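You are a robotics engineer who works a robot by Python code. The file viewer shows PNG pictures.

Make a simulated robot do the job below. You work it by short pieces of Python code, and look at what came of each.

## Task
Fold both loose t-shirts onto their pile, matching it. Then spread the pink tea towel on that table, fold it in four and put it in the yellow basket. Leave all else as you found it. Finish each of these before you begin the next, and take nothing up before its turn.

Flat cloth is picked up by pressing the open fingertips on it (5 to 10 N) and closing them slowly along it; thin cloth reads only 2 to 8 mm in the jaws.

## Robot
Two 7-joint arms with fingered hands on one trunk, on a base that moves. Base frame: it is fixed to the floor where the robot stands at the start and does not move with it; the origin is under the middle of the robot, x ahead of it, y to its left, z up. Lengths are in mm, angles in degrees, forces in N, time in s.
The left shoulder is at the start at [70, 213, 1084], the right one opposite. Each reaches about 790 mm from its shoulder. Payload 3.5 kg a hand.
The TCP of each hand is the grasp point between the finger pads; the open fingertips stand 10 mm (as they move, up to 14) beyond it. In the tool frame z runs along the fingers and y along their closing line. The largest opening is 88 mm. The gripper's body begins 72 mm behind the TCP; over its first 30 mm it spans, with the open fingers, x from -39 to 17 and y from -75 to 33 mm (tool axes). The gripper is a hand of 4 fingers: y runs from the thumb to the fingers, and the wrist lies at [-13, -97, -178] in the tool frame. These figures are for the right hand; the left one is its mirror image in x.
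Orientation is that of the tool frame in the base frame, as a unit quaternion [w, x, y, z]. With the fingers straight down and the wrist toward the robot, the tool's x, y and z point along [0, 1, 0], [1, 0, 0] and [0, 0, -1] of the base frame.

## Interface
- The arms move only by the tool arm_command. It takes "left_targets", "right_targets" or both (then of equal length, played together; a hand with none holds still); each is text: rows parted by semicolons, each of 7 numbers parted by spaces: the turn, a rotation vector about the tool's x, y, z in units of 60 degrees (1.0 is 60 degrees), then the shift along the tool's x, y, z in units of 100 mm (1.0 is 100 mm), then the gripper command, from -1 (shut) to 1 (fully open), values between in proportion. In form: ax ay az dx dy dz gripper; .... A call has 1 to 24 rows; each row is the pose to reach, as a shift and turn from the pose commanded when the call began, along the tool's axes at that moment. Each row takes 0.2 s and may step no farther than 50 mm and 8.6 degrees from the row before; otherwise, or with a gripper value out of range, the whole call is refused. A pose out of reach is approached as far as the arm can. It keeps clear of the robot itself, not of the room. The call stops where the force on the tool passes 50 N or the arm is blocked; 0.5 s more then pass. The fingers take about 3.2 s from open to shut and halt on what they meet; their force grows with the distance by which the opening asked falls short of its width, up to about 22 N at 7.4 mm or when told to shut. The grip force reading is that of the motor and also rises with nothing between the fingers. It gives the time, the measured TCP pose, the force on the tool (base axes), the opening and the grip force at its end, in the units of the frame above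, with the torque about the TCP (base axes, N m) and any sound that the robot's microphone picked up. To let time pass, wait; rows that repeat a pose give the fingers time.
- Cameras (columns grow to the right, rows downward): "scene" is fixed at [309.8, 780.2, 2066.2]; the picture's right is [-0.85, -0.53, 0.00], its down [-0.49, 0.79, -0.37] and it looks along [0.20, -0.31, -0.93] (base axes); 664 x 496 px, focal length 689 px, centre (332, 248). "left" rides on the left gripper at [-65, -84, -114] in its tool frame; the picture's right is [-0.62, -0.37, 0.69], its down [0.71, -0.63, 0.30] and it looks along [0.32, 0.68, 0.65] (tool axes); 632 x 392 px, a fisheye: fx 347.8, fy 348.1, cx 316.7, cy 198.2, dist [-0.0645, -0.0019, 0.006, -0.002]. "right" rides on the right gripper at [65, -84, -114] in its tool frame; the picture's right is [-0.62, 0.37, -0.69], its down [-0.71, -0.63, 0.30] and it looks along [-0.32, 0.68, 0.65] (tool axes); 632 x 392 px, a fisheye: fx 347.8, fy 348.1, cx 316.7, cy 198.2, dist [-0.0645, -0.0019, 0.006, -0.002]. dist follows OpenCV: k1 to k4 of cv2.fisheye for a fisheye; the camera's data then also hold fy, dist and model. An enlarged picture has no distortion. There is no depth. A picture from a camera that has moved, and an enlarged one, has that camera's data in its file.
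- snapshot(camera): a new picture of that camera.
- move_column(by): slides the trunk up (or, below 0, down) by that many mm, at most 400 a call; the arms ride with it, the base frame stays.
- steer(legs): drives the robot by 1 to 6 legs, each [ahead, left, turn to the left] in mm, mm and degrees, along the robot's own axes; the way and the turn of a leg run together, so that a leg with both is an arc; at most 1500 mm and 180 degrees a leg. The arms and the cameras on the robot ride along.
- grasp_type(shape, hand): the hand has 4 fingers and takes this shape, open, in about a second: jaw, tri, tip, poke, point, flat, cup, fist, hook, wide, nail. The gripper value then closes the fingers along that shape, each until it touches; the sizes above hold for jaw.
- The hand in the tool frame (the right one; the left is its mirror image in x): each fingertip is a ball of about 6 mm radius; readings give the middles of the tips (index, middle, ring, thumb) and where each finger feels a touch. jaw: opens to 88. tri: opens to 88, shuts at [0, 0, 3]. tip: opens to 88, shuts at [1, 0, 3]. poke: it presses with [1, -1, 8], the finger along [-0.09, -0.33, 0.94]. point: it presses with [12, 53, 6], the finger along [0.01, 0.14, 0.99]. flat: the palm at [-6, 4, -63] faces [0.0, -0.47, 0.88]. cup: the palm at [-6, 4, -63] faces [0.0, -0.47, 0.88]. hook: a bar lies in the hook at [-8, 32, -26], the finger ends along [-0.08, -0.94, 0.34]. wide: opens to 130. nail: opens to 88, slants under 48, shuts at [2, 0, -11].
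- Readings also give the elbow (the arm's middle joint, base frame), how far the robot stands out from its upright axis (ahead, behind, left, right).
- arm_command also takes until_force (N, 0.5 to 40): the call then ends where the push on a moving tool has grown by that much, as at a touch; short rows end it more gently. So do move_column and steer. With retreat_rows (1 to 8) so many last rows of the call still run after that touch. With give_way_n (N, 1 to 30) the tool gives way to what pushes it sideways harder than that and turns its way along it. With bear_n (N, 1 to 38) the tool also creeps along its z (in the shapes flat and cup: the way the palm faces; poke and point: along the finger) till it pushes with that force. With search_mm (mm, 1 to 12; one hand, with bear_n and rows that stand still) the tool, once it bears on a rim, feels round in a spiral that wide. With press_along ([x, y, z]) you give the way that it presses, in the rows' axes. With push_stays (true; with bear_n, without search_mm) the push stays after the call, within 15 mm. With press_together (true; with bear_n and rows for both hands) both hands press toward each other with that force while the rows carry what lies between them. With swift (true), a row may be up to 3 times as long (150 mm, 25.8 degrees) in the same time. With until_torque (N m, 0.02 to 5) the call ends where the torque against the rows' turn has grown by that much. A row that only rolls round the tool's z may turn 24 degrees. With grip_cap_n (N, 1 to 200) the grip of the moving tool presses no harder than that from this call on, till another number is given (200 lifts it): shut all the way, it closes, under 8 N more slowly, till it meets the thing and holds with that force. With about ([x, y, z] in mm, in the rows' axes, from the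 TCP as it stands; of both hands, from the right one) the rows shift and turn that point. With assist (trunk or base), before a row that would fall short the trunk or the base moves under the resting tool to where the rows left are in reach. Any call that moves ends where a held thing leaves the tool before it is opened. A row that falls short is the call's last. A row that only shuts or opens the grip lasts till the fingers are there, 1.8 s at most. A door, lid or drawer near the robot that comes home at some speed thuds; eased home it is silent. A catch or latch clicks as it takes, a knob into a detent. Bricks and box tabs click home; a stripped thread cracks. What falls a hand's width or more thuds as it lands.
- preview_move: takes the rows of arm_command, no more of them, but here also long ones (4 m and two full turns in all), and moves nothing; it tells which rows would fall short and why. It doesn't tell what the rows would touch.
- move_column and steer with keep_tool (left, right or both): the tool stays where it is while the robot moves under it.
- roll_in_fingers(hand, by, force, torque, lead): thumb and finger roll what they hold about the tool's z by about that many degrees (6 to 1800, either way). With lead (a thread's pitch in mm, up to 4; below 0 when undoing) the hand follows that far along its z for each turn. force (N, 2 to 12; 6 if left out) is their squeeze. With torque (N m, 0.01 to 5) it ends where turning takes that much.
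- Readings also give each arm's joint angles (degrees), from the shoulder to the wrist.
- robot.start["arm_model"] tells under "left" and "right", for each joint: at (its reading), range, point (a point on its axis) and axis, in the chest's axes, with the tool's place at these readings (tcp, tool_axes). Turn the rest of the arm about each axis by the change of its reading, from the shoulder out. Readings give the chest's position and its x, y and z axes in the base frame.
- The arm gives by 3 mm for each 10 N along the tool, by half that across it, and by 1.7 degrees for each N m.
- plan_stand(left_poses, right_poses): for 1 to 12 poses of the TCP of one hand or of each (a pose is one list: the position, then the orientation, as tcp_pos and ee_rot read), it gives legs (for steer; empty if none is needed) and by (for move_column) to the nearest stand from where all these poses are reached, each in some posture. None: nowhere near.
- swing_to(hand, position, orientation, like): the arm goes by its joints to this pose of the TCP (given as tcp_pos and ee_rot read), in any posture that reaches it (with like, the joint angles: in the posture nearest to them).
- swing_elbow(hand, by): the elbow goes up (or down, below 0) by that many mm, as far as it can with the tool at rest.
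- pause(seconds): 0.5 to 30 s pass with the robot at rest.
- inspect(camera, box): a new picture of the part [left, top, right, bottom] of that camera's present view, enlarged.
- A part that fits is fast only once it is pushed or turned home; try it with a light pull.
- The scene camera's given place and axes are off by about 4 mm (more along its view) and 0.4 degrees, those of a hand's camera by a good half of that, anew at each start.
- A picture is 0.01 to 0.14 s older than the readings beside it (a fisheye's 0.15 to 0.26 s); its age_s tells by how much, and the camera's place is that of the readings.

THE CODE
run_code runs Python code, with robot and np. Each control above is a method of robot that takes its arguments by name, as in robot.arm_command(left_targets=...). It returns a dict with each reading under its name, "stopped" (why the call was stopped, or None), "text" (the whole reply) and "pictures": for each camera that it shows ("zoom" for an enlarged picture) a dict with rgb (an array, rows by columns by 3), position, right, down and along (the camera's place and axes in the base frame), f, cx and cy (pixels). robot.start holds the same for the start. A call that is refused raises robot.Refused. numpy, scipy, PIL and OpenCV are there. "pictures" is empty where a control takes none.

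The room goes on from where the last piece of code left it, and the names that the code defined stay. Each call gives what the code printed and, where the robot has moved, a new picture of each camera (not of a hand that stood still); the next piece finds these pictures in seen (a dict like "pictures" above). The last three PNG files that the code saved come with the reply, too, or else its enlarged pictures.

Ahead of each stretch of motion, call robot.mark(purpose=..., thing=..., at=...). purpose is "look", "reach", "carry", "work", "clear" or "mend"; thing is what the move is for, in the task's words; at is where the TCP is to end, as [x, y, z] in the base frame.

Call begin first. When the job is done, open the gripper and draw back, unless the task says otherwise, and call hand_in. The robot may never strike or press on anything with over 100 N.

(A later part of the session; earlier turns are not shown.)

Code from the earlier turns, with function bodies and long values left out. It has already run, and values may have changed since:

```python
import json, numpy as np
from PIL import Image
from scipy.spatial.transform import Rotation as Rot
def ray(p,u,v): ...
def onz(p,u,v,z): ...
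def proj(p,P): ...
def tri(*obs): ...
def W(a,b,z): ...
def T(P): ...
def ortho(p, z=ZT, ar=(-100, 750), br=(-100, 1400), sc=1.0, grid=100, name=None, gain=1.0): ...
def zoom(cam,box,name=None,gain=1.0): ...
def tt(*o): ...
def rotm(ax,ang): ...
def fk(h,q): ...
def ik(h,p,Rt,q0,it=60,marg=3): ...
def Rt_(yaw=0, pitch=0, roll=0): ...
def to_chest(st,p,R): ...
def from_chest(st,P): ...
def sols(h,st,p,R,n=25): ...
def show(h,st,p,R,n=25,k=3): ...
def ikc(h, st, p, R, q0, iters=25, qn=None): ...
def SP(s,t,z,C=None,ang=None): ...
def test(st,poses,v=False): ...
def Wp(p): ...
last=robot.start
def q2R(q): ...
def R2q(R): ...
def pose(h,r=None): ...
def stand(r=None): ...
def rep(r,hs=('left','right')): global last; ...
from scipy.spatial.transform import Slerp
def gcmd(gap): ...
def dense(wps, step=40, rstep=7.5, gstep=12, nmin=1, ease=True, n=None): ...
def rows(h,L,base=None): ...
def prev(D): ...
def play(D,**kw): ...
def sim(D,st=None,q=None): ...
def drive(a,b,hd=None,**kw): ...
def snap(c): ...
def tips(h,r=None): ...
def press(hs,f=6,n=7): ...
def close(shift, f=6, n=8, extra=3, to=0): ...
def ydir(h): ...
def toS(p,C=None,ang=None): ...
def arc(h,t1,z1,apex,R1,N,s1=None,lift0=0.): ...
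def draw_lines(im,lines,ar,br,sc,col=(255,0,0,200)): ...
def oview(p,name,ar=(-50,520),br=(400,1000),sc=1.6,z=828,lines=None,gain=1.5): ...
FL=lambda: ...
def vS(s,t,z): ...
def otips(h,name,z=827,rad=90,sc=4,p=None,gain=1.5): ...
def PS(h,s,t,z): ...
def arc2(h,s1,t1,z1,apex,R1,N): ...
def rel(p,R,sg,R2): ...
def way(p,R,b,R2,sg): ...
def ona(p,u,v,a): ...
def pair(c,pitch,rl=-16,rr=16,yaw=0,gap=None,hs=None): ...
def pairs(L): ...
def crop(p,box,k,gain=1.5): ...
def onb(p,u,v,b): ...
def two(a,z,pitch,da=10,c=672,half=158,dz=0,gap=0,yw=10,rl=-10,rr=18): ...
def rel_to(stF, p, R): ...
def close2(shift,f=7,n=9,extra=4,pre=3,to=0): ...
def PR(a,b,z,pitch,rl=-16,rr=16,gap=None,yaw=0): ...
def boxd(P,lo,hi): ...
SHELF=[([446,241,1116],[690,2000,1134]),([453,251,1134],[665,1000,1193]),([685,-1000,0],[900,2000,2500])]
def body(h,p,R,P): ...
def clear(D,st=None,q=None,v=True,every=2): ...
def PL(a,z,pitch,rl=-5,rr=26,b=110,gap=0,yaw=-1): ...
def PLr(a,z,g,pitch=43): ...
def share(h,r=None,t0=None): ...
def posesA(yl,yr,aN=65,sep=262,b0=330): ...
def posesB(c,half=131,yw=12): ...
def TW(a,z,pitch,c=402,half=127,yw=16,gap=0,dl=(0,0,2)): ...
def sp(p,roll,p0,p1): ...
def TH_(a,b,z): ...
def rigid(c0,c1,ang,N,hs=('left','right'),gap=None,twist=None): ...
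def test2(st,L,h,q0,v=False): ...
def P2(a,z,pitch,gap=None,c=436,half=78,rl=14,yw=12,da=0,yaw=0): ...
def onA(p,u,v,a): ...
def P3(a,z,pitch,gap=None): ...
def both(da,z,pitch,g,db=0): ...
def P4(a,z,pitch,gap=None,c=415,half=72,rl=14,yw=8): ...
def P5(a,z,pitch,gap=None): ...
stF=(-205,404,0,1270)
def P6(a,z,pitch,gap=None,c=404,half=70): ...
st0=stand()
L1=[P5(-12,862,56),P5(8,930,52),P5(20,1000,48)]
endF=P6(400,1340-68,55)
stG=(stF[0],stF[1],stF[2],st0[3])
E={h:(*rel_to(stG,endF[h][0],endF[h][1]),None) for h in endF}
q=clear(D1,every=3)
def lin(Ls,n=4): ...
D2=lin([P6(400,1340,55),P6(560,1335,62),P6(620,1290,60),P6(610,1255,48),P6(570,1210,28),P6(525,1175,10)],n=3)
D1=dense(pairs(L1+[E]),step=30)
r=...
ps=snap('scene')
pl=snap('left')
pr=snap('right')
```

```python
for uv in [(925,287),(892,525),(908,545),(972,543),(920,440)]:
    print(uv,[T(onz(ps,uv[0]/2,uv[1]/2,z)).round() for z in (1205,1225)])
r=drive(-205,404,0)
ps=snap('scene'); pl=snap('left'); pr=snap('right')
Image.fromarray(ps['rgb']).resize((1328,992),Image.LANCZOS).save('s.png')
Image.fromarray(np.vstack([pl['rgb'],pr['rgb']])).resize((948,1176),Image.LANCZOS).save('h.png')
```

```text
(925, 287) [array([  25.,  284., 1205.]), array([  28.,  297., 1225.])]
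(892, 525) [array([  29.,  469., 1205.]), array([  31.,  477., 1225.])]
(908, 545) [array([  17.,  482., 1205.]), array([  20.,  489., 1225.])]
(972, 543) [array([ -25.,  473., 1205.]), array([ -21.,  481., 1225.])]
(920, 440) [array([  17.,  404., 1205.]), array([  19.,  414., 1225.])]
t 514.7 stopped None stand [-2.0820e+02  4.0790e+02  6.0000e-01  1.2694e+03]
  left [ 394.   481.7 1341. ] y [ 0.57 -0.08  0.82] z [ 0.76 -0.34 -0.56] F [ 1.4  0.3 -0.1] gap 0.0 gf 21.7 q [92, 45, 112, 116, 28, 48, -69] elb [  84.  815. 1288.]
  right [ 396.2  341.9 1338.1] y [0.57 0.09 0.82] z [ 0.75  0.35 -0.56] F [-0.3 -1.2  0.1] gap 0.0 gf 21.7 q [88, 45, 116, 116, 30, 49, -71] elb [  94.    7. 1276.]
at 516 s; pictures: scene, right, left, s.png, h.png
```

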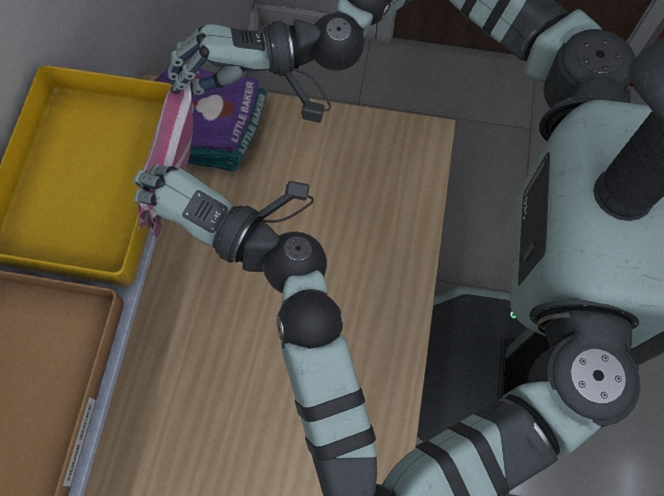

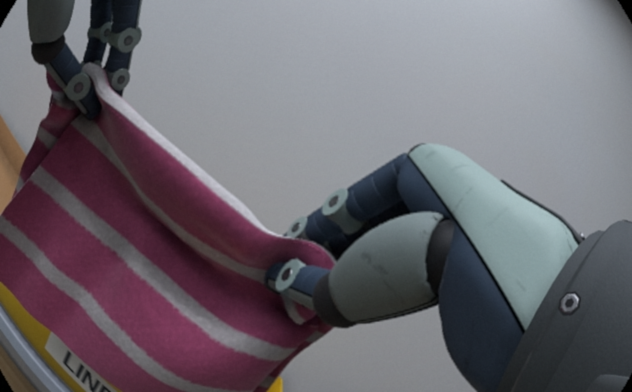

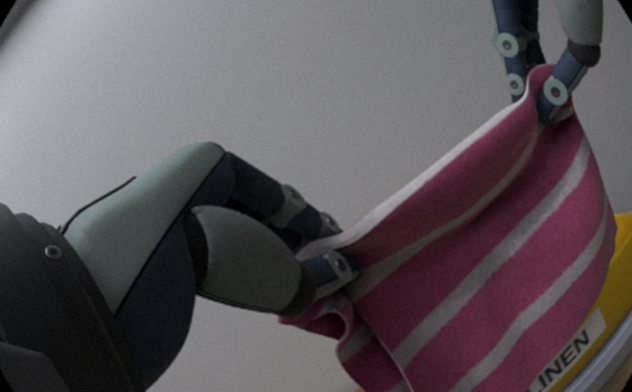

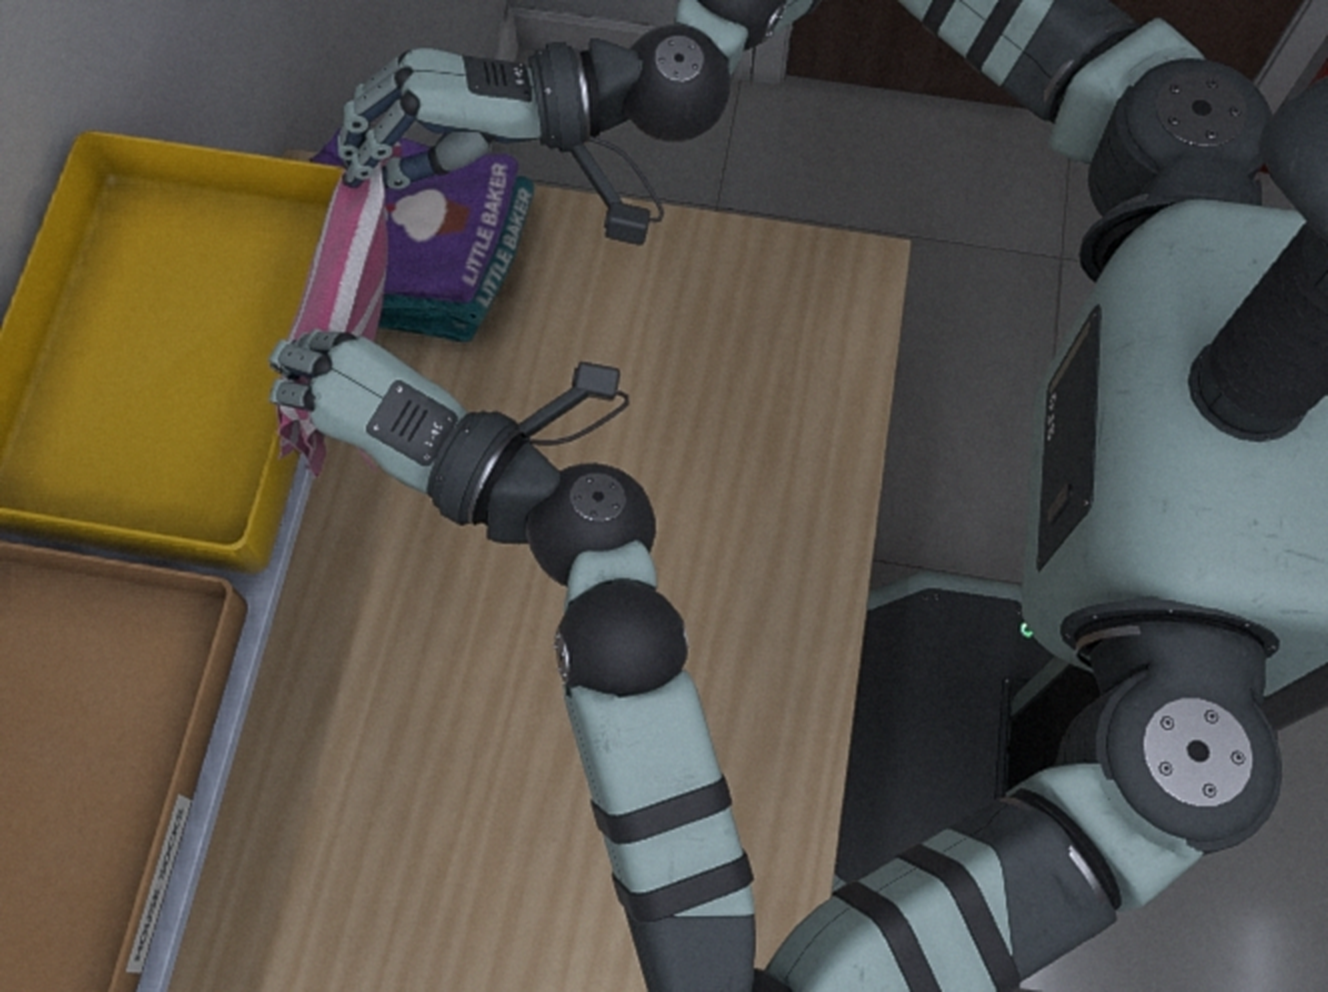

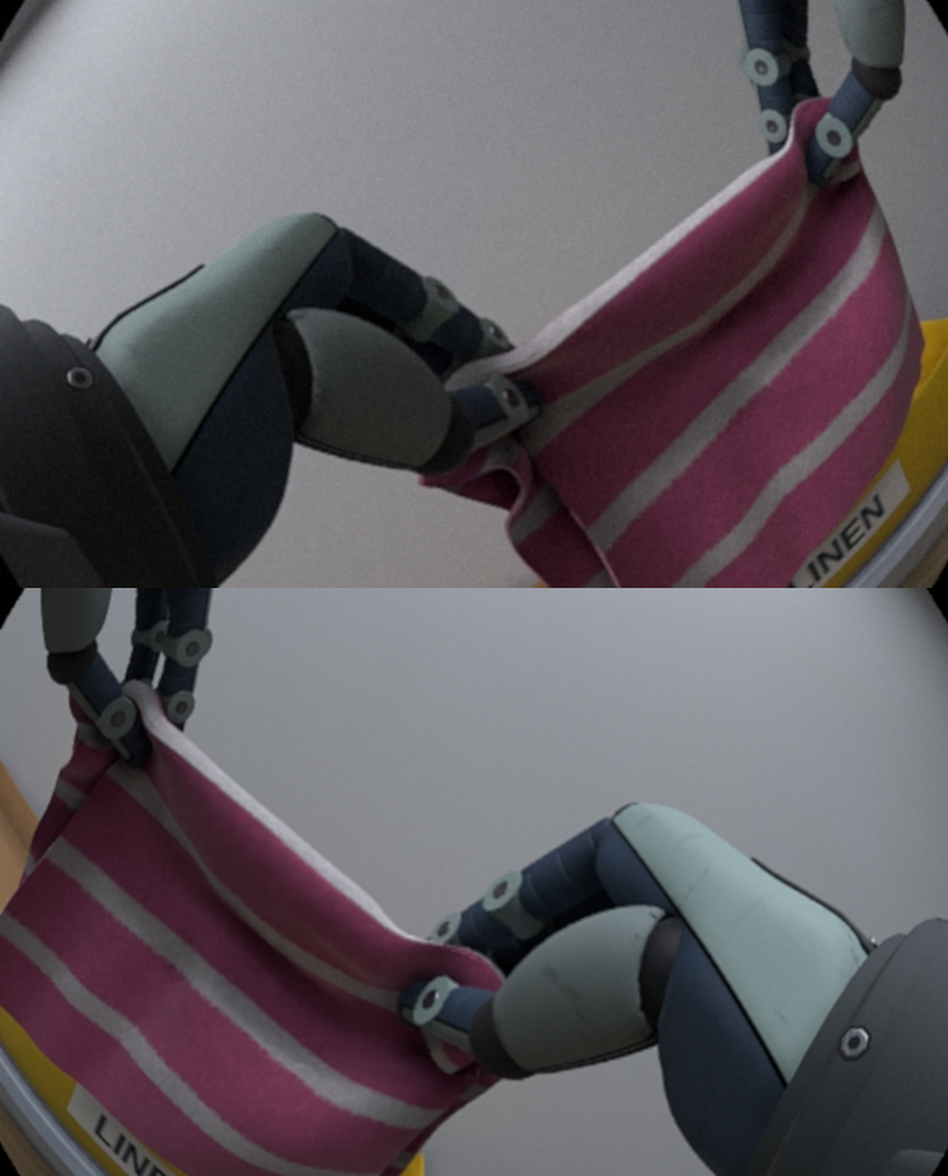

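```python
for nm,uv in dict(farR=(84,131),nearR=(352,170),nearL=(243,548),farLedge=(0,510),faredge=(0,322),nearmid=(268,465)).items():
    print('rim',nm,[T(onz(ps,uv[0]/2,uv[1]/2,z)).round() for z in (1183,1193,1203)])
for nm,uv in dict(farR=(112,180),faredge=(10,470),faredge2=(60,315),Rside=(320,203)).items():
    print('floor',nm,[T(onz(ps,uv[0]/2,uv[1]/2,z)).round() for z in (1138,)])
# label corners by scene + left camera
print(tt((pl,900/1.5,462/1.5),(ps,333/2,298/2)))
zl=zoom('left',[420,180,632,392],'zl.png',1.6); zr=zoom('right',[0,180,300,392],'zr.png',1.6)
print(zl['rgb'].shape,zr['rgb'].shape)
zs=zoom('scene',[0,40,260,300],'zs.png',1.3)
```

```text
rim farR [array([ 675.,  242., 1183.]), array([ 669.,  249., 1193.]), array([ 662.,  255., 1203.])]
rim nearR [array([ 463.,  243., 1183.]), array([ 459.,  249., 1193.]), array([ 455.,  255., 1203.])]
rim nearL [array([ 460.,  551., 1183.]), array([ 456.,  554., 1193.]), array([ 452.,  557., 1203.])]
rim farLedge [array([ 632.,  552., 1183.]), array([ 626.,  555., 1193.]), array([ 620.,  558., 1203.])]
rim faredge [array([ 682.,  412., 1183.]), array([ 675.,  417., 1193.]), array([ 669.,  421., 1203.])]
rim nearmid [array([ 459.,  489., 1183.]), array([ 456.,  493., 1193.]), array([ 452.,  496., 1203.])]
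floor farR [array([ 666.,  255., 1138.])]
floor faredge [array([ 661.,  508., 1138.])]
floor faredge2 [array([ 667.,  379., 1138.])]
floor Rside [array([ 497.,  248., 1138.])]
(array([ 453.,  348., 1171.]), [0.8, 0.8])
(632, 632, 3) (632, 632, 3)
at 516 s; pictures: zl.png, zr.png, zs.png
```

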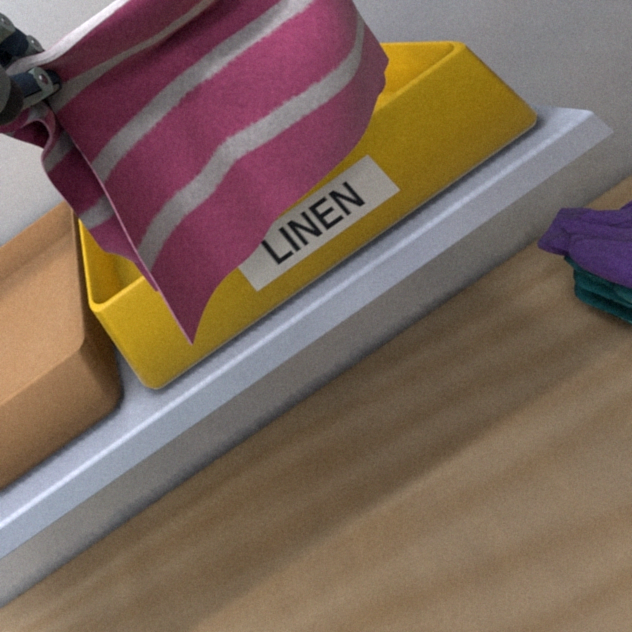

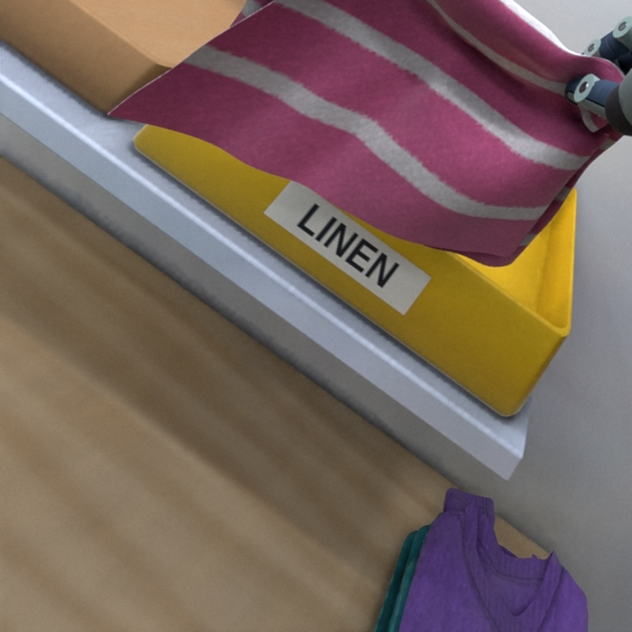

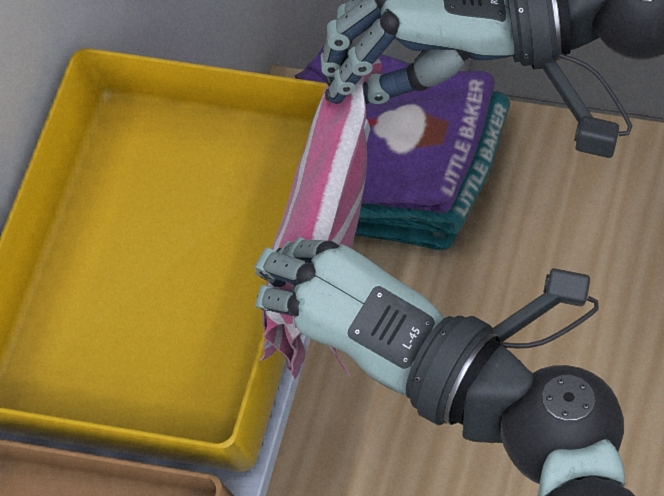

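```python
print('under corner',tt((zl,193,342),(zr,108,115)),tt((zl,193,342),(zs,352,372)),tt((zr,108,115),(zs,352,372)))
print('right lower corner',tt((zl,386,70),(zr,508,264)))
print('rim nearR',tt((zl,458,42),(zr,566,333)),tt((zl,458,42),(ps,176,85)),tt((zr,566,333),(ps,176,85)))
print('rim nearL',tt((zl,95,307),(ps,121.5,275)))
print('bottom nearL',tt((zl,153,389),(zr,134,145)),tt((zl,153,389),(zs,243,470)))
print('rim farR',tt((zr,577,188),(zs,78,50)))
for uv in [(240,265),(280,215),(330,172),(370,125)]:
    print('L edge',uv,[T(onA(zl,*uv,a)).round() if False else np.round(onA(zl,*uv,a)) for a in (400,420,440)])
for uv in [(200,135),(290,178),(370,226),(450,250)]:
    print('R edge',uv,[np.round(onA(zr,*uv,a)) for a in (400,420,440)])
print(tips('left'),tips('right'))
```

```text
under corner (array([ 390.,  498., 1202.]), [3.3, 3.3]) (array([ 378.,  495., 1218.]), [1.0, 1.0]) (array([ 381.,  490., 1207.]), [1.1, 1.1])
right lower corner (array([ 446.,  307., 1210.]), [1.2, 1.2])
rim nearR (array([ 471.,  239., 1181.]), [1.3, 1.3]) (array([ 461.,  248., 1190.]), [1.3, 1.3]) (array([ 462.,  244., 1186.]), [0.7, 0.7])
rim nearL (array([ 457.,  554., 1193.]), [1.9, 1.9])
bottom nearL (array([ 482.,  561., 1108.]), [3.6, 3.6]) (array([ 465.,  553., 1130.]), [1.2, 1.2])
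rim farR (array([ 674.,  243., 1189.]), [4.1, 4.1])
L edge (240, 265) [array([ 400.,  459., 1211.]), array([ 420.,  458., 1194.]), array([ 440.,  457., 1178.])]
L edge (280, 215) [array([ 400.,  429., 1218.]), array([ 420.,  424., 1202.]), array([ 440.,  419., 1186.])]
L edge (330, 172) [array([ 400.,  397., 1220.]), array([ 420.,  388., 1205.]), array([ 440.,  380., 1189.])]
L edge (370, 125) [array([ 400.,  368., 1226.]), array([ 420.,  355., 1211.]), array([ 440.,  343., 1197.])]
R edge (200, 135) [array([ 400.,  473., 1203.]), array([ 420.,  488., 1186.]), array([ 440.,  503., 1168.])]
R edge (290, 178) [array([ 400.,  428., 1211.]), array([ 420.,  437., 1195.]), array([ 440.,  446., 1178.])]
R edge (370, 226) [array([ 400.,  383., 1215.]), array([ 420.,  387., 1200.]), array([ 440.,  391., 1184.])]
R edge (450, 250) [array([ 400.,  345., 1228.]), array([ 420.,  344., 1214.]), array([ 440.,  343., 1199.])]
[[ 398.60923785  476.00624703 1344.85045775]
 [ 400.33689698  489.1445434  1340.13660981]
 [ 401.26083965  503.58832694 1335.85835701]
 [ 391.25919685  479.25779302 1334.99681143]] [[ 399.32681761  349.32699582 1340.01633716]
 [ 402.59078993  334.99358559 1337.44149038]
 [ 400.79545214  321.08334825 1334.80102462]
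 [ 393.79953893  342.36569961 1330.54324128]]
at 516 s; pictures: none, as the robot has not moved
```

```python
def P6(a,z,pitch,gap=None,c=403,half=69): return P4(a,z,pitch,gap,c=c,half=half)
for amax in (625,632,638):
    D=dense(pairs([P6(425,1360,57,c=409),P6(520,1360,60),P6(590,1325,62),P6(amax,1297,62)]),step=22)
    r=prev(D)
D=dense(pairs([P6(425,1360,57,c=409),P6(520,1360,60),P6(590,1325,62),P6(632,1297,62)]),step=22)
q=clear(D,every=3)
```

```text
preview N 12 : every row is in reach
left fingertips at the last pose, as now bent (base frame): [[906.0, 657.0, 1302.0], [903.0, 670.0, 1299.0], [899.0, 683.0, 1294.0], [899.0, 658.0, 1293.0]]
right fingertips at the last pose, as now bent (base frame): [[953.0, 539.0, 1299.0], [962.0, 527.0, 1297.0], [966.0, 513.0, 1293.0], [950.0, 531.0, 1289.0]]
preview N 12 : every row is in reach
left fingertips at the last pose, as now bent (base frame): [[913.0, 660.0, 1303.0], [910.0, 673.0, 1299.0], [905.0, 686.0, 1294.0], [905.0, 661.0, 1293.0]]
right fingertips at the last pose, as now bent (base frame): [[960.0, 542.0, 1299.0], [969.0, 530.0, 1297.0], [972.0, 516.0, 1293.0], [957.0, 534.0, 1289.0]]
preview N 13 : left hand would fall short: row 13 (row 13: the arm is stretched; short by 4.0 mm and 0.0 degrees; no clear posture reaches the last pose from here; it does with the base 100.0 mm ahead and 0.0 to the left; with assist the robot looks for a place from which the rows are in reach)
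left fingertips at the last pose, as now bent (base frame): [[918.0, 662.0, 1303.0], [915.0, 675.0, 1299.0], [911.0, 688.0, 1294.0], [911.0, 663.0, 1293.0]]
right fingertips at the last pose, as now bent (base frame): [[965.0, 544.0, 1299.0], [974.0, 532.0, 1297.0], [978.0, 518.0, 1293.0], [962.0, 536.0, 1289.0]]
left 0 [ 402.  481. 1348.] [ 95.  45. 108. 112.  25.  46. -70.] elb [  82.  811. 1298.] wr [ 217.  562. 1364.] e 0 m 32 clr 167 17 zmin 1250
left 3 [ 468.  477. 1361.] [ 99.  39.  98.  95.  11.  37. -77.] elb [ 101.  784. 1312.] wr [ 282.  559. 1367.] e 0 m 49 clr 160 13 zmin 1264
left 6 [ 542.  474. 1356.] [ 99.  28.  92.  72.   1.  24. -80.] elb [ 126.  737. 1313.] wr [ 356.  556. 1355.] e 0 m 51 clr 118 17 zmin 1265
left 9 [ 607.  474. 1315.] [ 94.  14.  86.  42.  -8.   9. -80.] elb [ 149.  667. 1290.] wr [ 422.  556. 1309.] e 0 m 37 clr 53 17 zmin 1242
left 11 [ 632.  474. 1298.] [  89.   -2.  118.   11.   -1.   -9. -109.] elb [ 152.  587. 1281.] wr [ 445.  556. 1292.] e 1 m 9 clr 28 17 zmin 1233
right 0 [ 404.  341. 1346.] [ 92.  44. 111. 112.  26.  47. -71.] elb [  92.    9. 1289.] wr [ 219.  258. 1362.] e 0 m 32 clr 164 17 zmin 1241
right 3 [ 467.  337. 1359.] [ 97.  40. 100.  96.  12.  37. -78.] elb [ 104.   28. 1306.] wr [ 282.  255. 1365.] e 0 m 47 clr 158 13 zmin 1258
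right 6 [ 542.  334. 1354.] [ 98.  31.  93.  74.   2.  25. -82.] elb [ 128.   70. 1308.] wr [ 356.  252. 1353.] e 0 m 54 clr 118 17 zmin 1260
right 9 [ 607.  334. 1313.] [ 94.  17.  87.  46.  -8.  10. -81.] elb [ 151.  136. 1288.] wr [ 422.  252. 1307.] e 0 m 40 clr 53 17 zmin 1240
right 11 [ 632.  334. 1296.] [ 91.   6.  88.  22.  -9.  -2. -81.] elb [ 158.  195. 1275.] wr [ 446.  252. 1290.] e 0 m 20 clr 28 17 zmin 1227
at 516 s; pictures: scene
```

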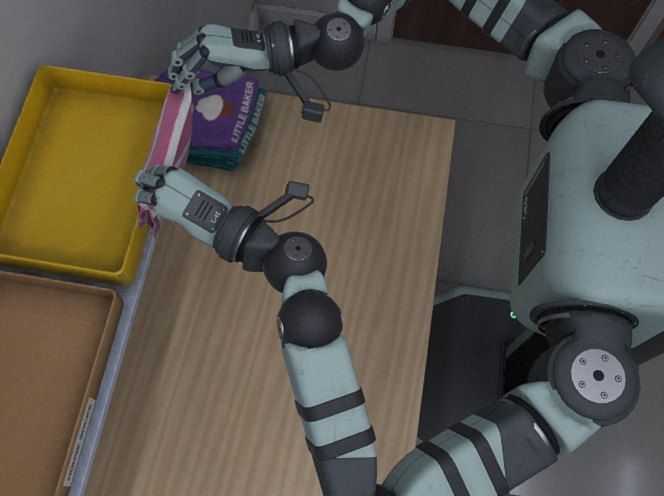

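```python
robot.mark(purpose='carry',thing='pink tea towel',at=[float(x) for x in W(522,403,1174)])
D=dense(pairs([P6(425,1360,57,c=409),P6(520,1360,60),P6(590,1325,62),P6(626,1298,62)]),step=18)
r=play(D)
zl=zoom('left',[420,180,632,392],'zl.png',1.6); zr=zoom('right',[0,180,300,392],'zr.png',1.6)
zs=zoom('scene',[0,40,260,300],'zs.png',1.3)
```

```text
t 520.3 stopped None stand [-2.082e+02  4.079e+02  6.000e-01  1.267e+03]
  left [ 625.4  474.1 1300.2] y [ 0.46 -0.07  0.88] z [ 0.82 -0.36 -0.45] F [1.2 0.7 0.3] gap 0.0 gf 21.9 q [90, 10, 98, 35, -6, 4, -91] elb [ 156.  649. 1270.]
  right [ 625.8  333.8 1297.2] y [0.47 0.07 0.88] z [ 0.81  0.36 -0.46] F [-0.4 -1.8  0. ] gap 0.0 gf 22.0 q [88, 14, 101, 40, -5, 6, -94] elb [ 158.  152. 1264.]
  extra {"left joints allow a turn about the tool's z of": [10.0, -60.0], "right joints allow a turn about the tool's z of": [70.0, -20.0]}
at 521 s; pictures: scene, right, left, zl.png, zr.png, zs.png
```

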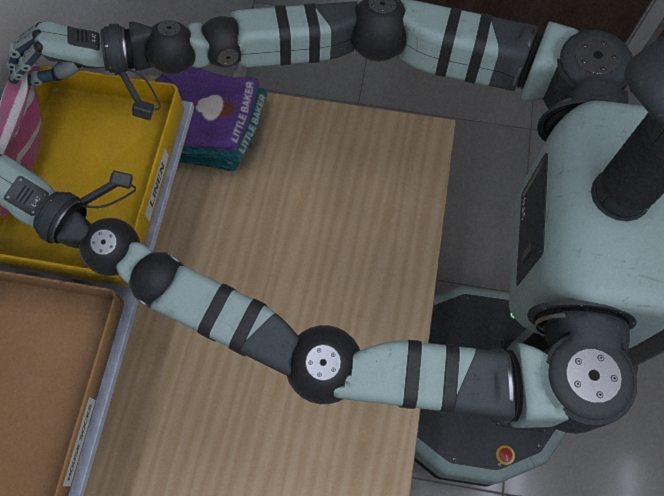

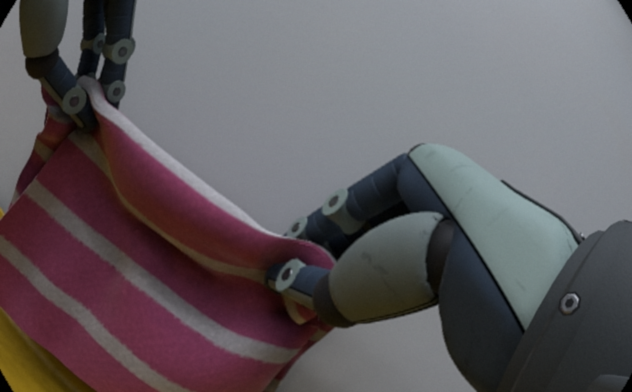

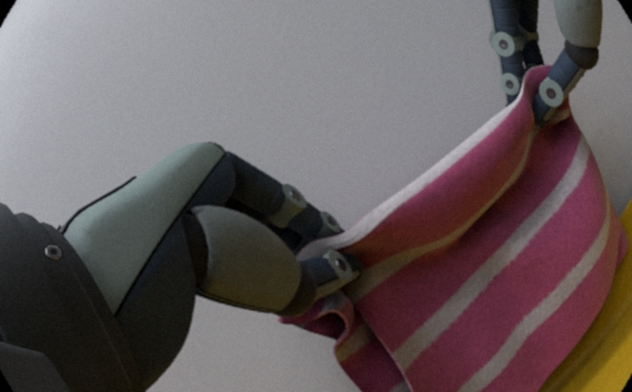

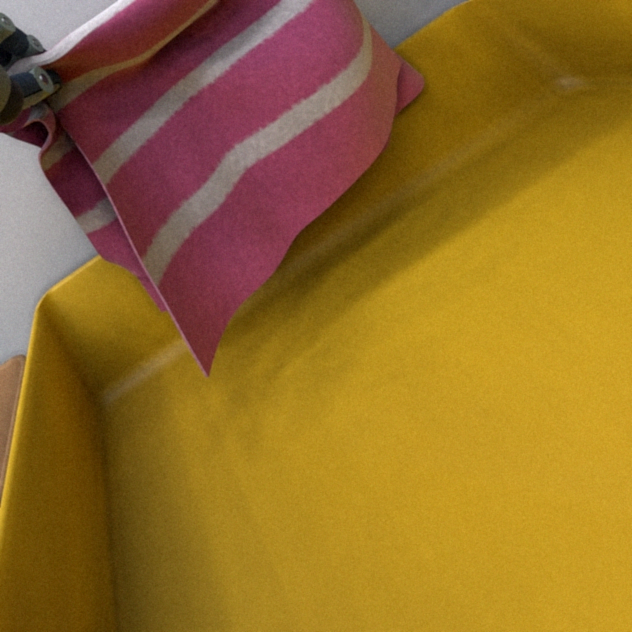

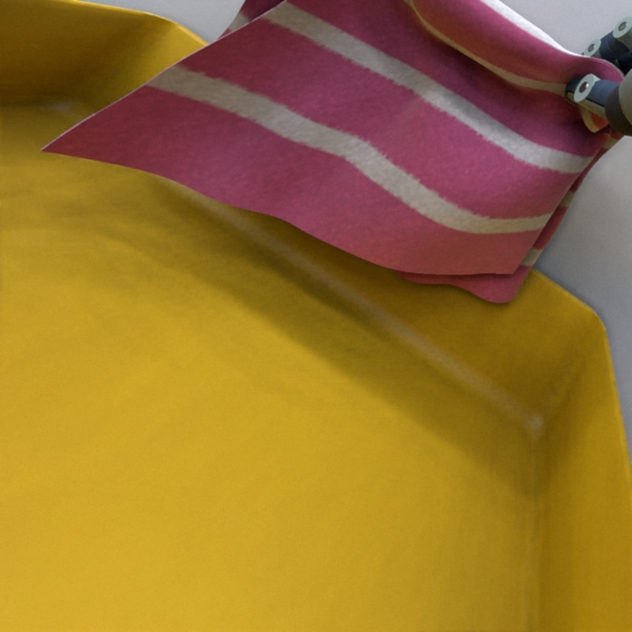

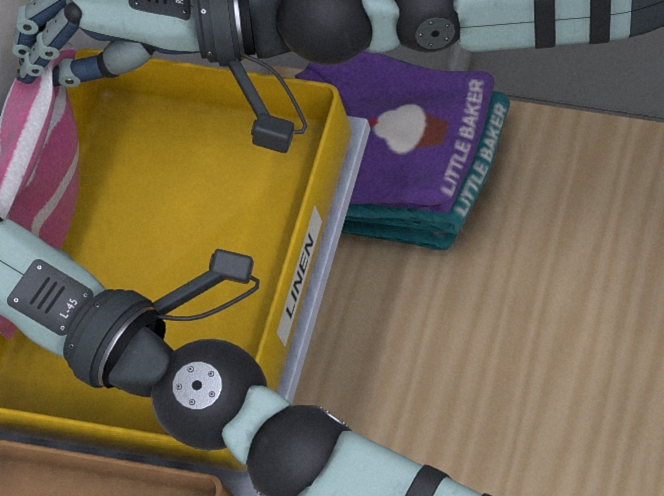

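```python
print('under corner',tt((zl,208,377),(zr,42,150)))
print('right lower corner',tt((zl,425,86),(zr,508,302)))
print('right under corner',tt((zl,402,60),(zr,512,273)))
print('mid edge',tt((zl,295,238),(zr,280,218)))
print('floor farR',tt((zl,567,83),(zr,535,424)),'floor farL',tt((zl,106,398),(zr,68,106)))
print('rim farL',tt((zl,39,302),(zr,172,20)),'rim farR',tt((zl,475,-2),(zr,602,318)))
for nm,p,uv in [('floorR zr',zr,(535,424)),('floorL zl',zl,(106,398)),('floorR zl',zl,(567,83)),('floorL zr',zr,(68,106))]: print(nm,T(onz(p,*uv,1138)).round())
print(zl['position'],T(zl['position']),T(zr['position']))
```

```text
under corner (array([ 630.,  490., 1152.]), [5.4, 5.4])
right lower corner (array([ 694.,  287., 1158.]), [2.0, 2.0])
right under corner (array([ 673.,  300., 1184.]), [3.7, 3.7])
mid edge (array([ 662.,  417., 1153.]), [4.5, 4.5])
floor farR (array([ 687.,  237., 1124.]), [3.1, 3.1]) floor farL (array([ 699.,  564., 1115.]), [6.5, 6.5])
rim farL (array([ 706.,  574., 1175.]), [6.5, 6.5]) rim farR (array([ 685.,  233., 1184.]), [1.8, 1.8])
floorR zr [ 663.  248. 1138.]
floorL zl [ 678.  554. 1138.]
floorR zl [ 673.  254. 1138.]
floorL zr [ 659.  528. 1138.]
[ 763.   589.6 1285.6] [ 471.56015643  460.4154416  1285.6       ] [ 472.22086546  346.53228454 1281.9       ]
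at 521 s; pictures: none, as the robot has not moved
```

```python
D=dense(pairs([P6(627,1277,60),P6(603,1267,55),P6(572,1247,46),P6(543,1218,36),P6(523,1194,27)]),step=11,rstep=4)
r=prev(D)
def thumbclr(D):
    out=[]
    for h,L in D.items():
        m=99
        for p,R,g in L:
            o=max(0,g)/2
            pts=np.array([[0,-13-o,3],[0,-32-o*.75,-18],[0,-52-o*.4,-40],[0,-64,-58],[0,-75,-72],[0,-84,-114]],float)
            P=np.vstack([np.linspace(pts[i],pts[i+1],8) for i in range(len(pts)-1)])@R.T+p
            m=min(m,boxd(P,[452,240,1130],[462,560,1193]).min())
        out.append(round(m,1))
    return out
print('thumb to near wall',thumbclr(D))
if 'every row is in reach' in r['text']:
    r=play(D)
    zl=zoom('left',[330,110,632,392],'zl.png',1.6); zr=zoom('right',[0,110,330,392],'zr.png',1.6)
    zs=zoom('scene',[0,40,260,300],'zs.png',1.3)
```

```text
preview N 15 : every row is in reach
left fingertips at the last pose, as now bent (base frame): [[814.0, 618.0, 1195.0], [809.0, 631.0, 1191.0], [802.0, 643.0, 1188.0], [802.0, 618.0, 1190.0]]
right fingertips at the last pose, as now bent (base frame): [[860.0, 501.0, 1193.0], [867.0, 488.0, 1190.0], [870.0, 474.0, 1189.0], [853.0, 491.0, 1188.0]]
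thumb to near wall [np.float64(11.9), np.float64(10.0)]
t 524.8 stopped None stand [-2.0820e+02  4.0790e+02  6.0000e-01  1.2693e+03]
  left [ 524.2  473.9 1194.5] y [ 0.88 -0.12  0.45] z [ 0.4  -0.3  -0.87] F [ 0.5 -0.1  0. ] gap 0.0 gf 21.9 q [90, 24, 107, 67, 40, 24, -73] elb [ 139.  719. 1277.]
  right [ 523.5  334.4 1193.1] y [0.88 0.12 0.45] z [ 0.4   0.3  -0.86] F [-0.3 -0.8 -0.2] gap 0.0 gf 21.9 q [87, 27, 112, 70, 41, 26, -75] elb [ 142.   89. 1267.]
  extra {"left joints allow a turn about the tool's z of": [60.0, -80.0], "right joints allow a turn about the tool's z of": [80.0, -60.0]}
at 525 s; pictures: scene, right, left, zl.png, zr.png, zs.png
```

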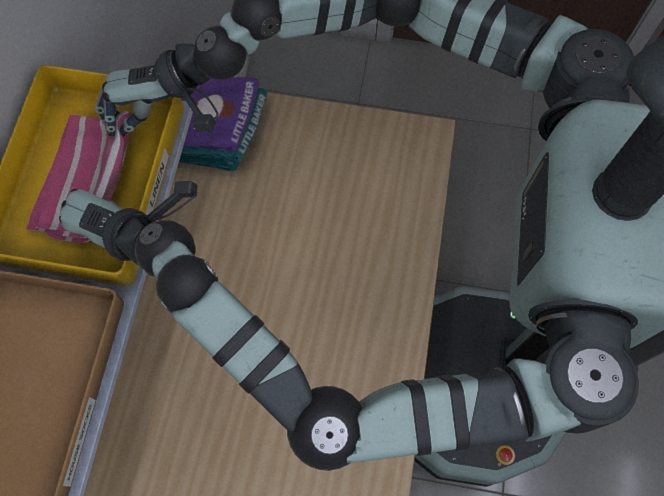

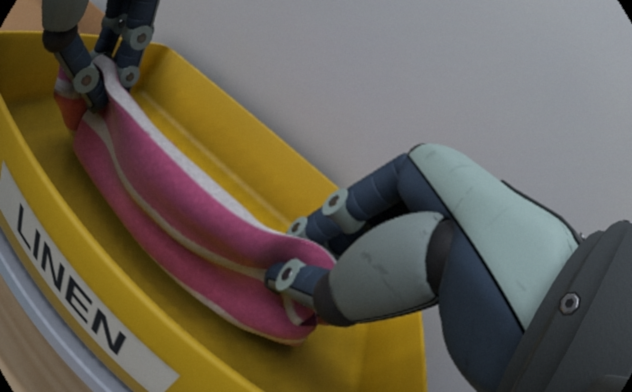

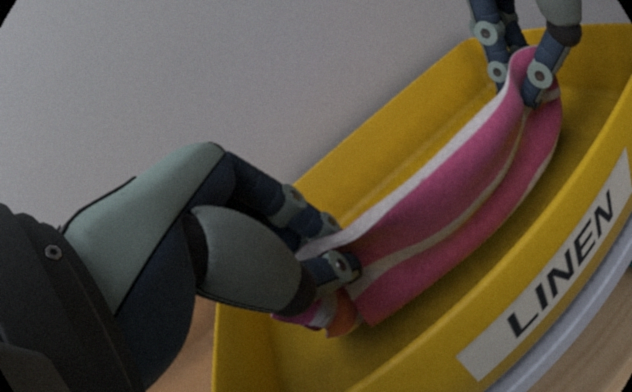

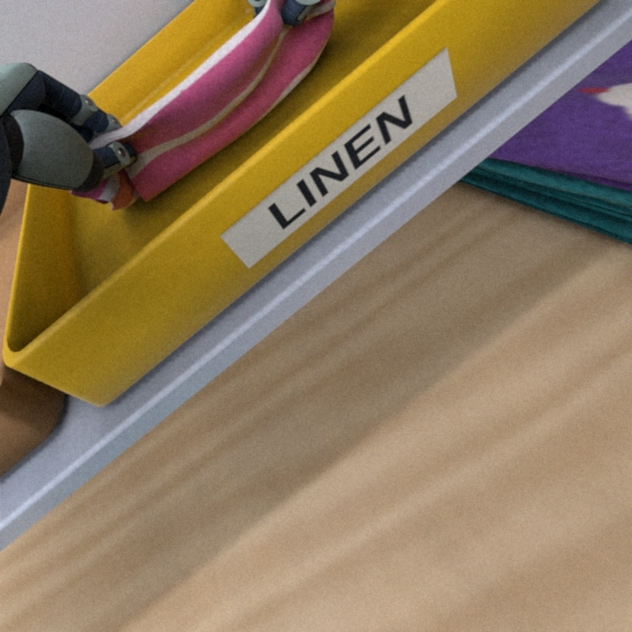

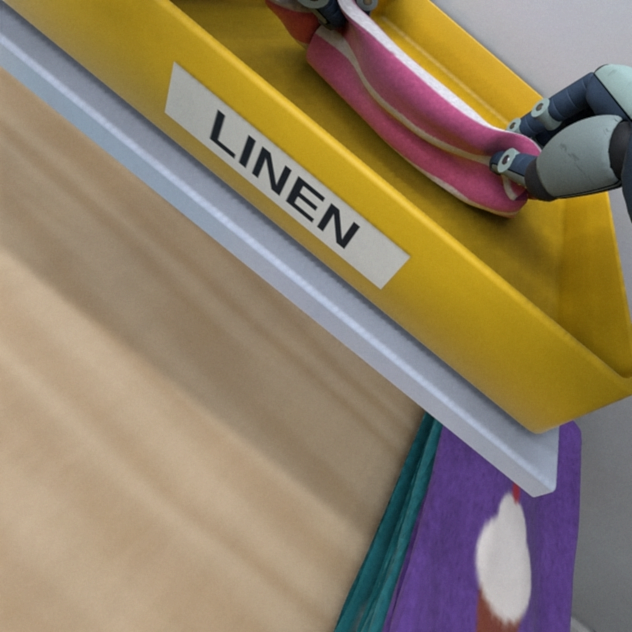

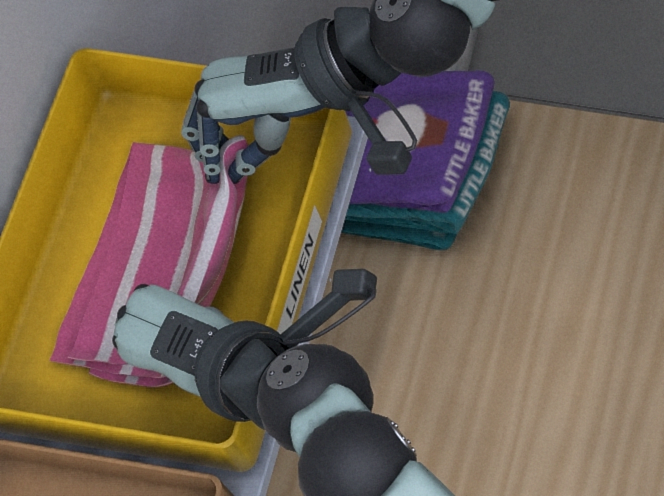

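```python
for uv in [(133,144),(100,235),(52,360),(95,378),(160,146)]:
    print(uv,T(onz(zs,*uv,1147)).round())
for uv in [(228,150),(215,235),(195,290)]:
    print('fold',uv,[T(onz(zs,*uv,z)).round() for z in (1195,1210)])
for uv in [(245,195),(232,250),(215,295)]:
    print('belly',uv,[T(onz(zs,*uv,z)).round() for z in (1145,1160)])
print('rim near inner',[T(onz(zs,*uv,1193)).round() for uv in [(326,110),(305,200),(255,360)]])
print('thumb knuckle R',[T(onz(zs,288,122,z)).round() for z in (1205,1220,1235)])
print(T(zs['position']))
pl=snap('left'); pr=snap('right')
print('fold mid',tt((pl,440,150),(pr,190,182)))
print('fold mid L/scene',tt((pl,440,150),(zs,213,240)))
print('rim in left cam',[T(onz(pl,*uv,1193)).round() for uv in [(370,380),(500,275),(620,120)]],'right',[T(onz(pr,*uv,1193)).round() for uv in [(10,140),(120,285),(240,385)]])
z2=zoom('scene',[20,90,180,260],'zs.png',1.3)
```

```text
(133, 144) [ 625.  302. 1147.]
(100, 235) [ 625.  387. 1147.]
(52, 360) [ 627.  496. 1147.]
(95, 378) [ 590.  505. 1147.]
(160, 146) [ 603.  300. 1147.]
fold (228, 150) [array([ 525.,  321., 1195.]), array([ 518.,  330., 1210.])]
fold (215, 235) [array([ 514.,  394., 1195.]), array([ 507.,  401., 1210.])]
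fold (195, 290) [array([ 516.,  441., 1195.]), array([ 509.,  447., 1210.])]
belly (245, 195) [array([ 523.,  331., 1145.]), array([ 516.,  339., 1160.])]
belly (232, 250) [array([ 519.,  381., 1145.]), array([ 513.,  388., 1160.])]
belly (215, 295) [array([ 522.,  421., 1145.]), array([ 515.,  428., 1160.])]
rim near inner [array([ 461.,  272., 1193.]), array([ 456.,  353., 1193.]), array([ 458.,  487., 1193.])]
thumb knuckle R [array([ 482.,  295., 1205.]), array([ 476.,  304., 1220.]), array([ 470.,  313., 1235.])]
[ 125.49252935  809.63714408 2066.2       ]
fold mid (array([ 534.,  399., 1188.]), [7.7, 7.7])
fold mid L/scene (array([ 507.,  409., 1211.]), [2.6, 2.6])
rim in left cam [array([ 457.,  484., 1193.]), array([ 455.,  435., 1193.]), array([ 452.,  356., 1193.])] right [array([ 443.,  437., 1193.]), array([ 445.,  372., 1193.]), array([ 447.,  330., 1193.])]
at 525 s; pictures: zs.png
```

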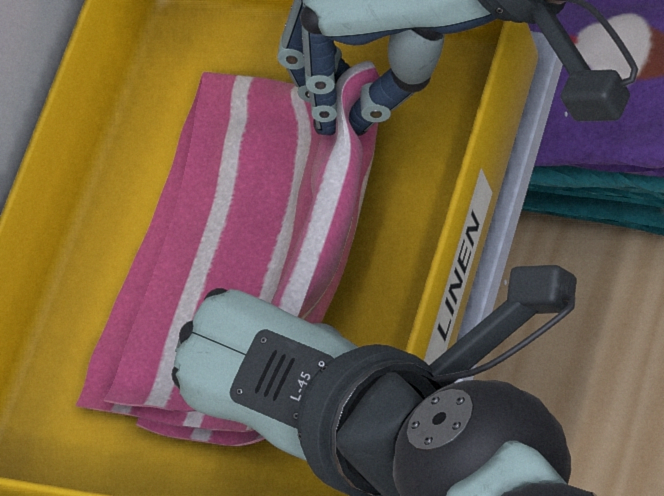

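```python
p,R=pose('right')
for nm,a_,b_ in [('distal',(541,75),(376,113)),('knuckle',(564,36),(409,74)),('tip',(531,100),(360,124))]:
    P,e=tt((pl,*a_),(z2,*b_)); print(nm,P,e,'tool',(R.T@(P-p)).round())
zl2=zoom('left',[440,0,632,160],'zl.png',1.8); zr2=zoom('right',[0,0,192,160],'zr.png',1.8)
print(zl2['rgb'].shape)
```

```text
distal [ 505.  339. 1201.] [0.7, 0.7] tool [ 11. -12. -13.]
knuckle [ 490.  322. 1214.] [1.3, 1.3] tool [  1. -22. -35.]
tip [ 518.  341. 1188.] [2.3, 2.3] tool [ 6. -6.  4.]
(632, 632, 3)
at 525 s; pictures: zl.png, zr.png
```

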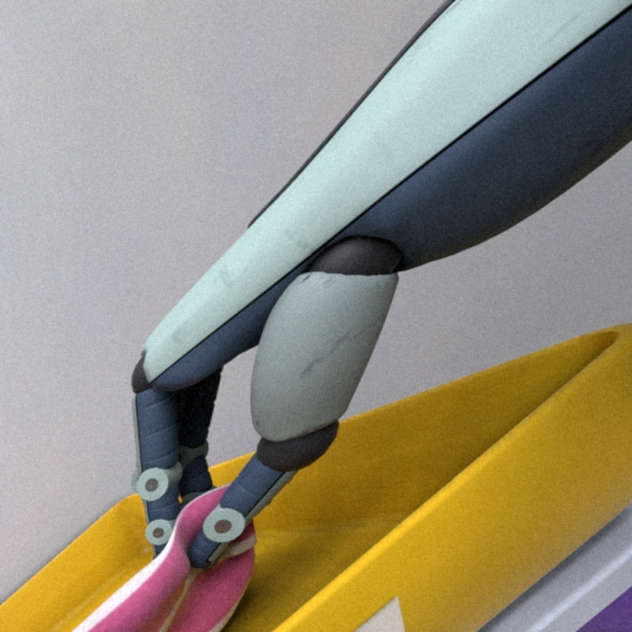

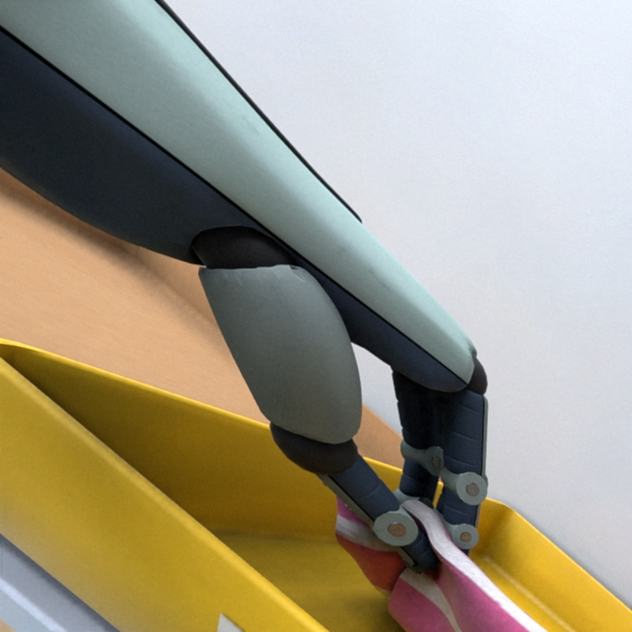

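```python
D=dense(pairs([P6(507,1195,28)]),step=6,rstep=4)
r=play(D,until_force=4)
print(r['text'][:200])
z2=zoom('scene',[20,90,180,260],'zs.png',1.3)
zl2=zoom('left',[440,0,632,160],'zl.png',1.8); zr2=zoom('right',[0,0,192,160],'zr.png',1.8)
```

```text
t 525.9 stopped None stand [-2.0820e+02  4.0790e+02  6.0000e-01  1.2693e+03]
  left [ 506.6  473.9 1195.7] y [ 0.87 -0.12  0.47] z [ 0.42 -0.3  -0.85] F [0.6 0.6 0.3] gap 0.0 gf 22.4 q [89, 28, 107, 75, 39, 27, -70] elb [ 133.  737. 1272.]
  right [ 506.2  334.2 1194.1] y [0.88 0.12 0.47] z [ 0.42  0.31 -0.86] F [-0.2 -0.7 -0.1] gap 0.0 gf 22.1 q [86, 30, 112, 77, 41, 28, -72] elb [ 135.   73. 1262.]
  extra {"left joints allow a turn about the tool's z of": [70.0, -90.0], "right joints allow a turn about the tool's z of": [90.0, -80.0]}
time: 525.9
left_tcp_pos: [790.2, 615.4, 1195.7]
left_ee_rot: [0.242, 0.613, 0.742, 0.119]
left_wrist_force: [0.3, 0.8, 0.3]
left_ft_torque: [-0.05, 0.04, -0.1]
left_finger_gap: 0.0
left_grasp_force:
at 526 s; pictures: scene, right, left, zs.png, zl.png, zr.png
```

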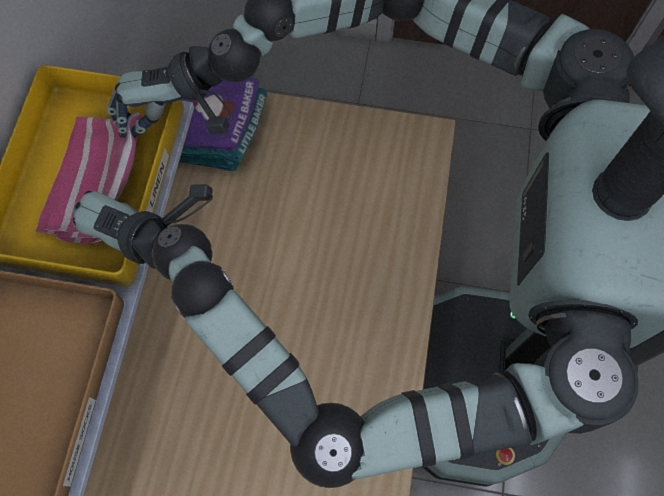

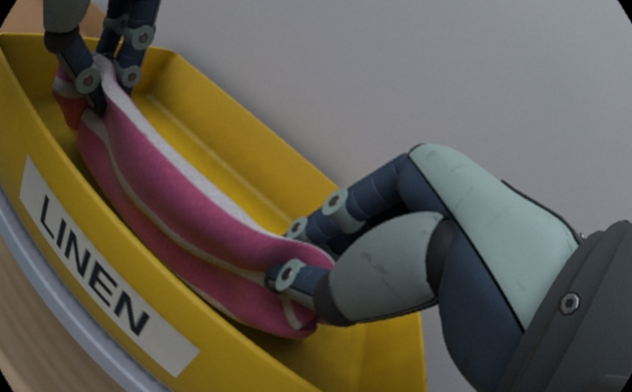

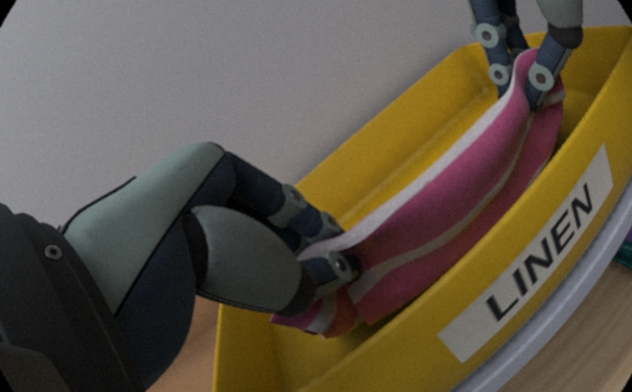

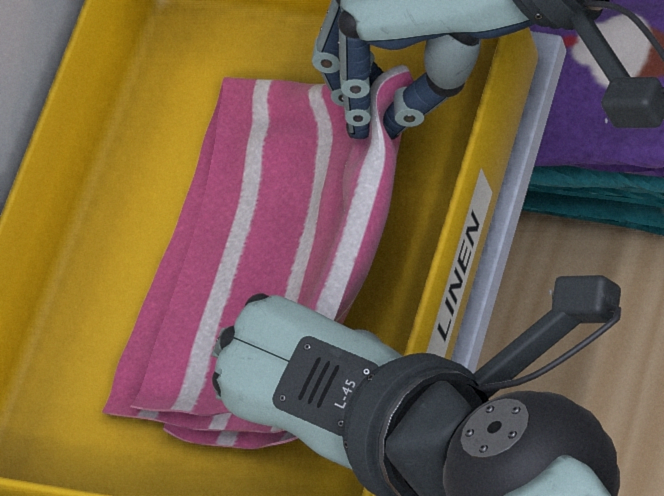

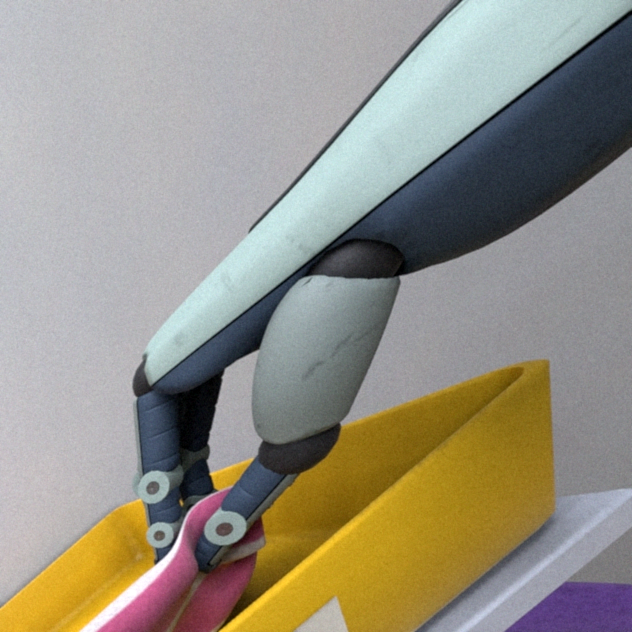

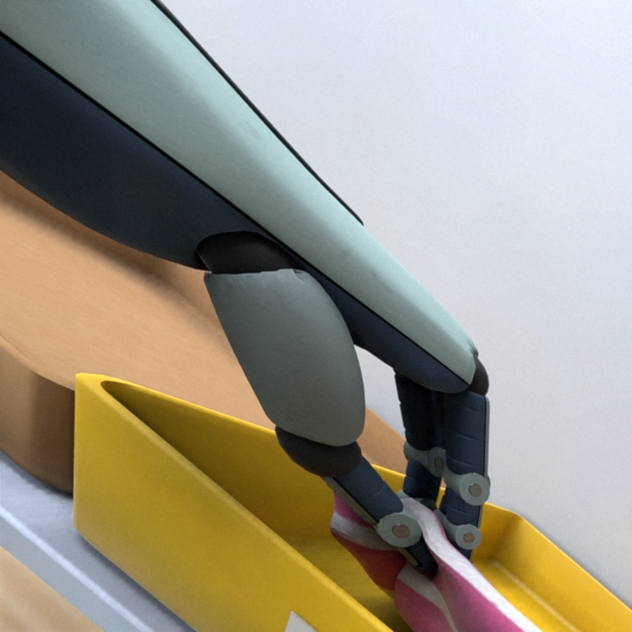

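```python
robot.mark(purpose='clear',thing='pink tea towel',at=[float(x) for x in W(370,403,1300)])
D=dense(pairs([P6(510,1197,28,26)]),step=6,gstep=5,ease=False)
D={h:L+[L[-1]] for h,L in D.items()}
r=play(D)
z1=zoom('scene',[20,90,180,260],'zs0.png',1.3)
```

```text
t 527.8 stopped None stand [-2.0820e+02  4.0790e+02  6.0000e-01  1.2693e+03]
  left [ 510.   474.1 1197.9] y [ 0.87 -0.12  0.47] z [ 0.42 -0.3  -0.85] F [0.6 0.4 0.4] gap 24.1 gf 0.1 q [89, 27, 107, 74, 39, 26, -71] elb [ 134.  735. 1275.]
  right [ 510.9  333.7 1195.6] y [0.87 0.12 0.47] z [ 0.42  0.31 -0.85] F [-0.3 -0.5  0. ] gap 25.3 gf 0.1 q [86, 30, 111, 76, 40, 28, -73] elb [ 136.   75. 1263.]
  extra {"left joints allow a turn about the tool's z of": [70.0, -80.0], "right joints allow a turn about the tool's z of": [90.0, -70.0]}
at 528 s; pictures: scene, right, left, zs0.png
```

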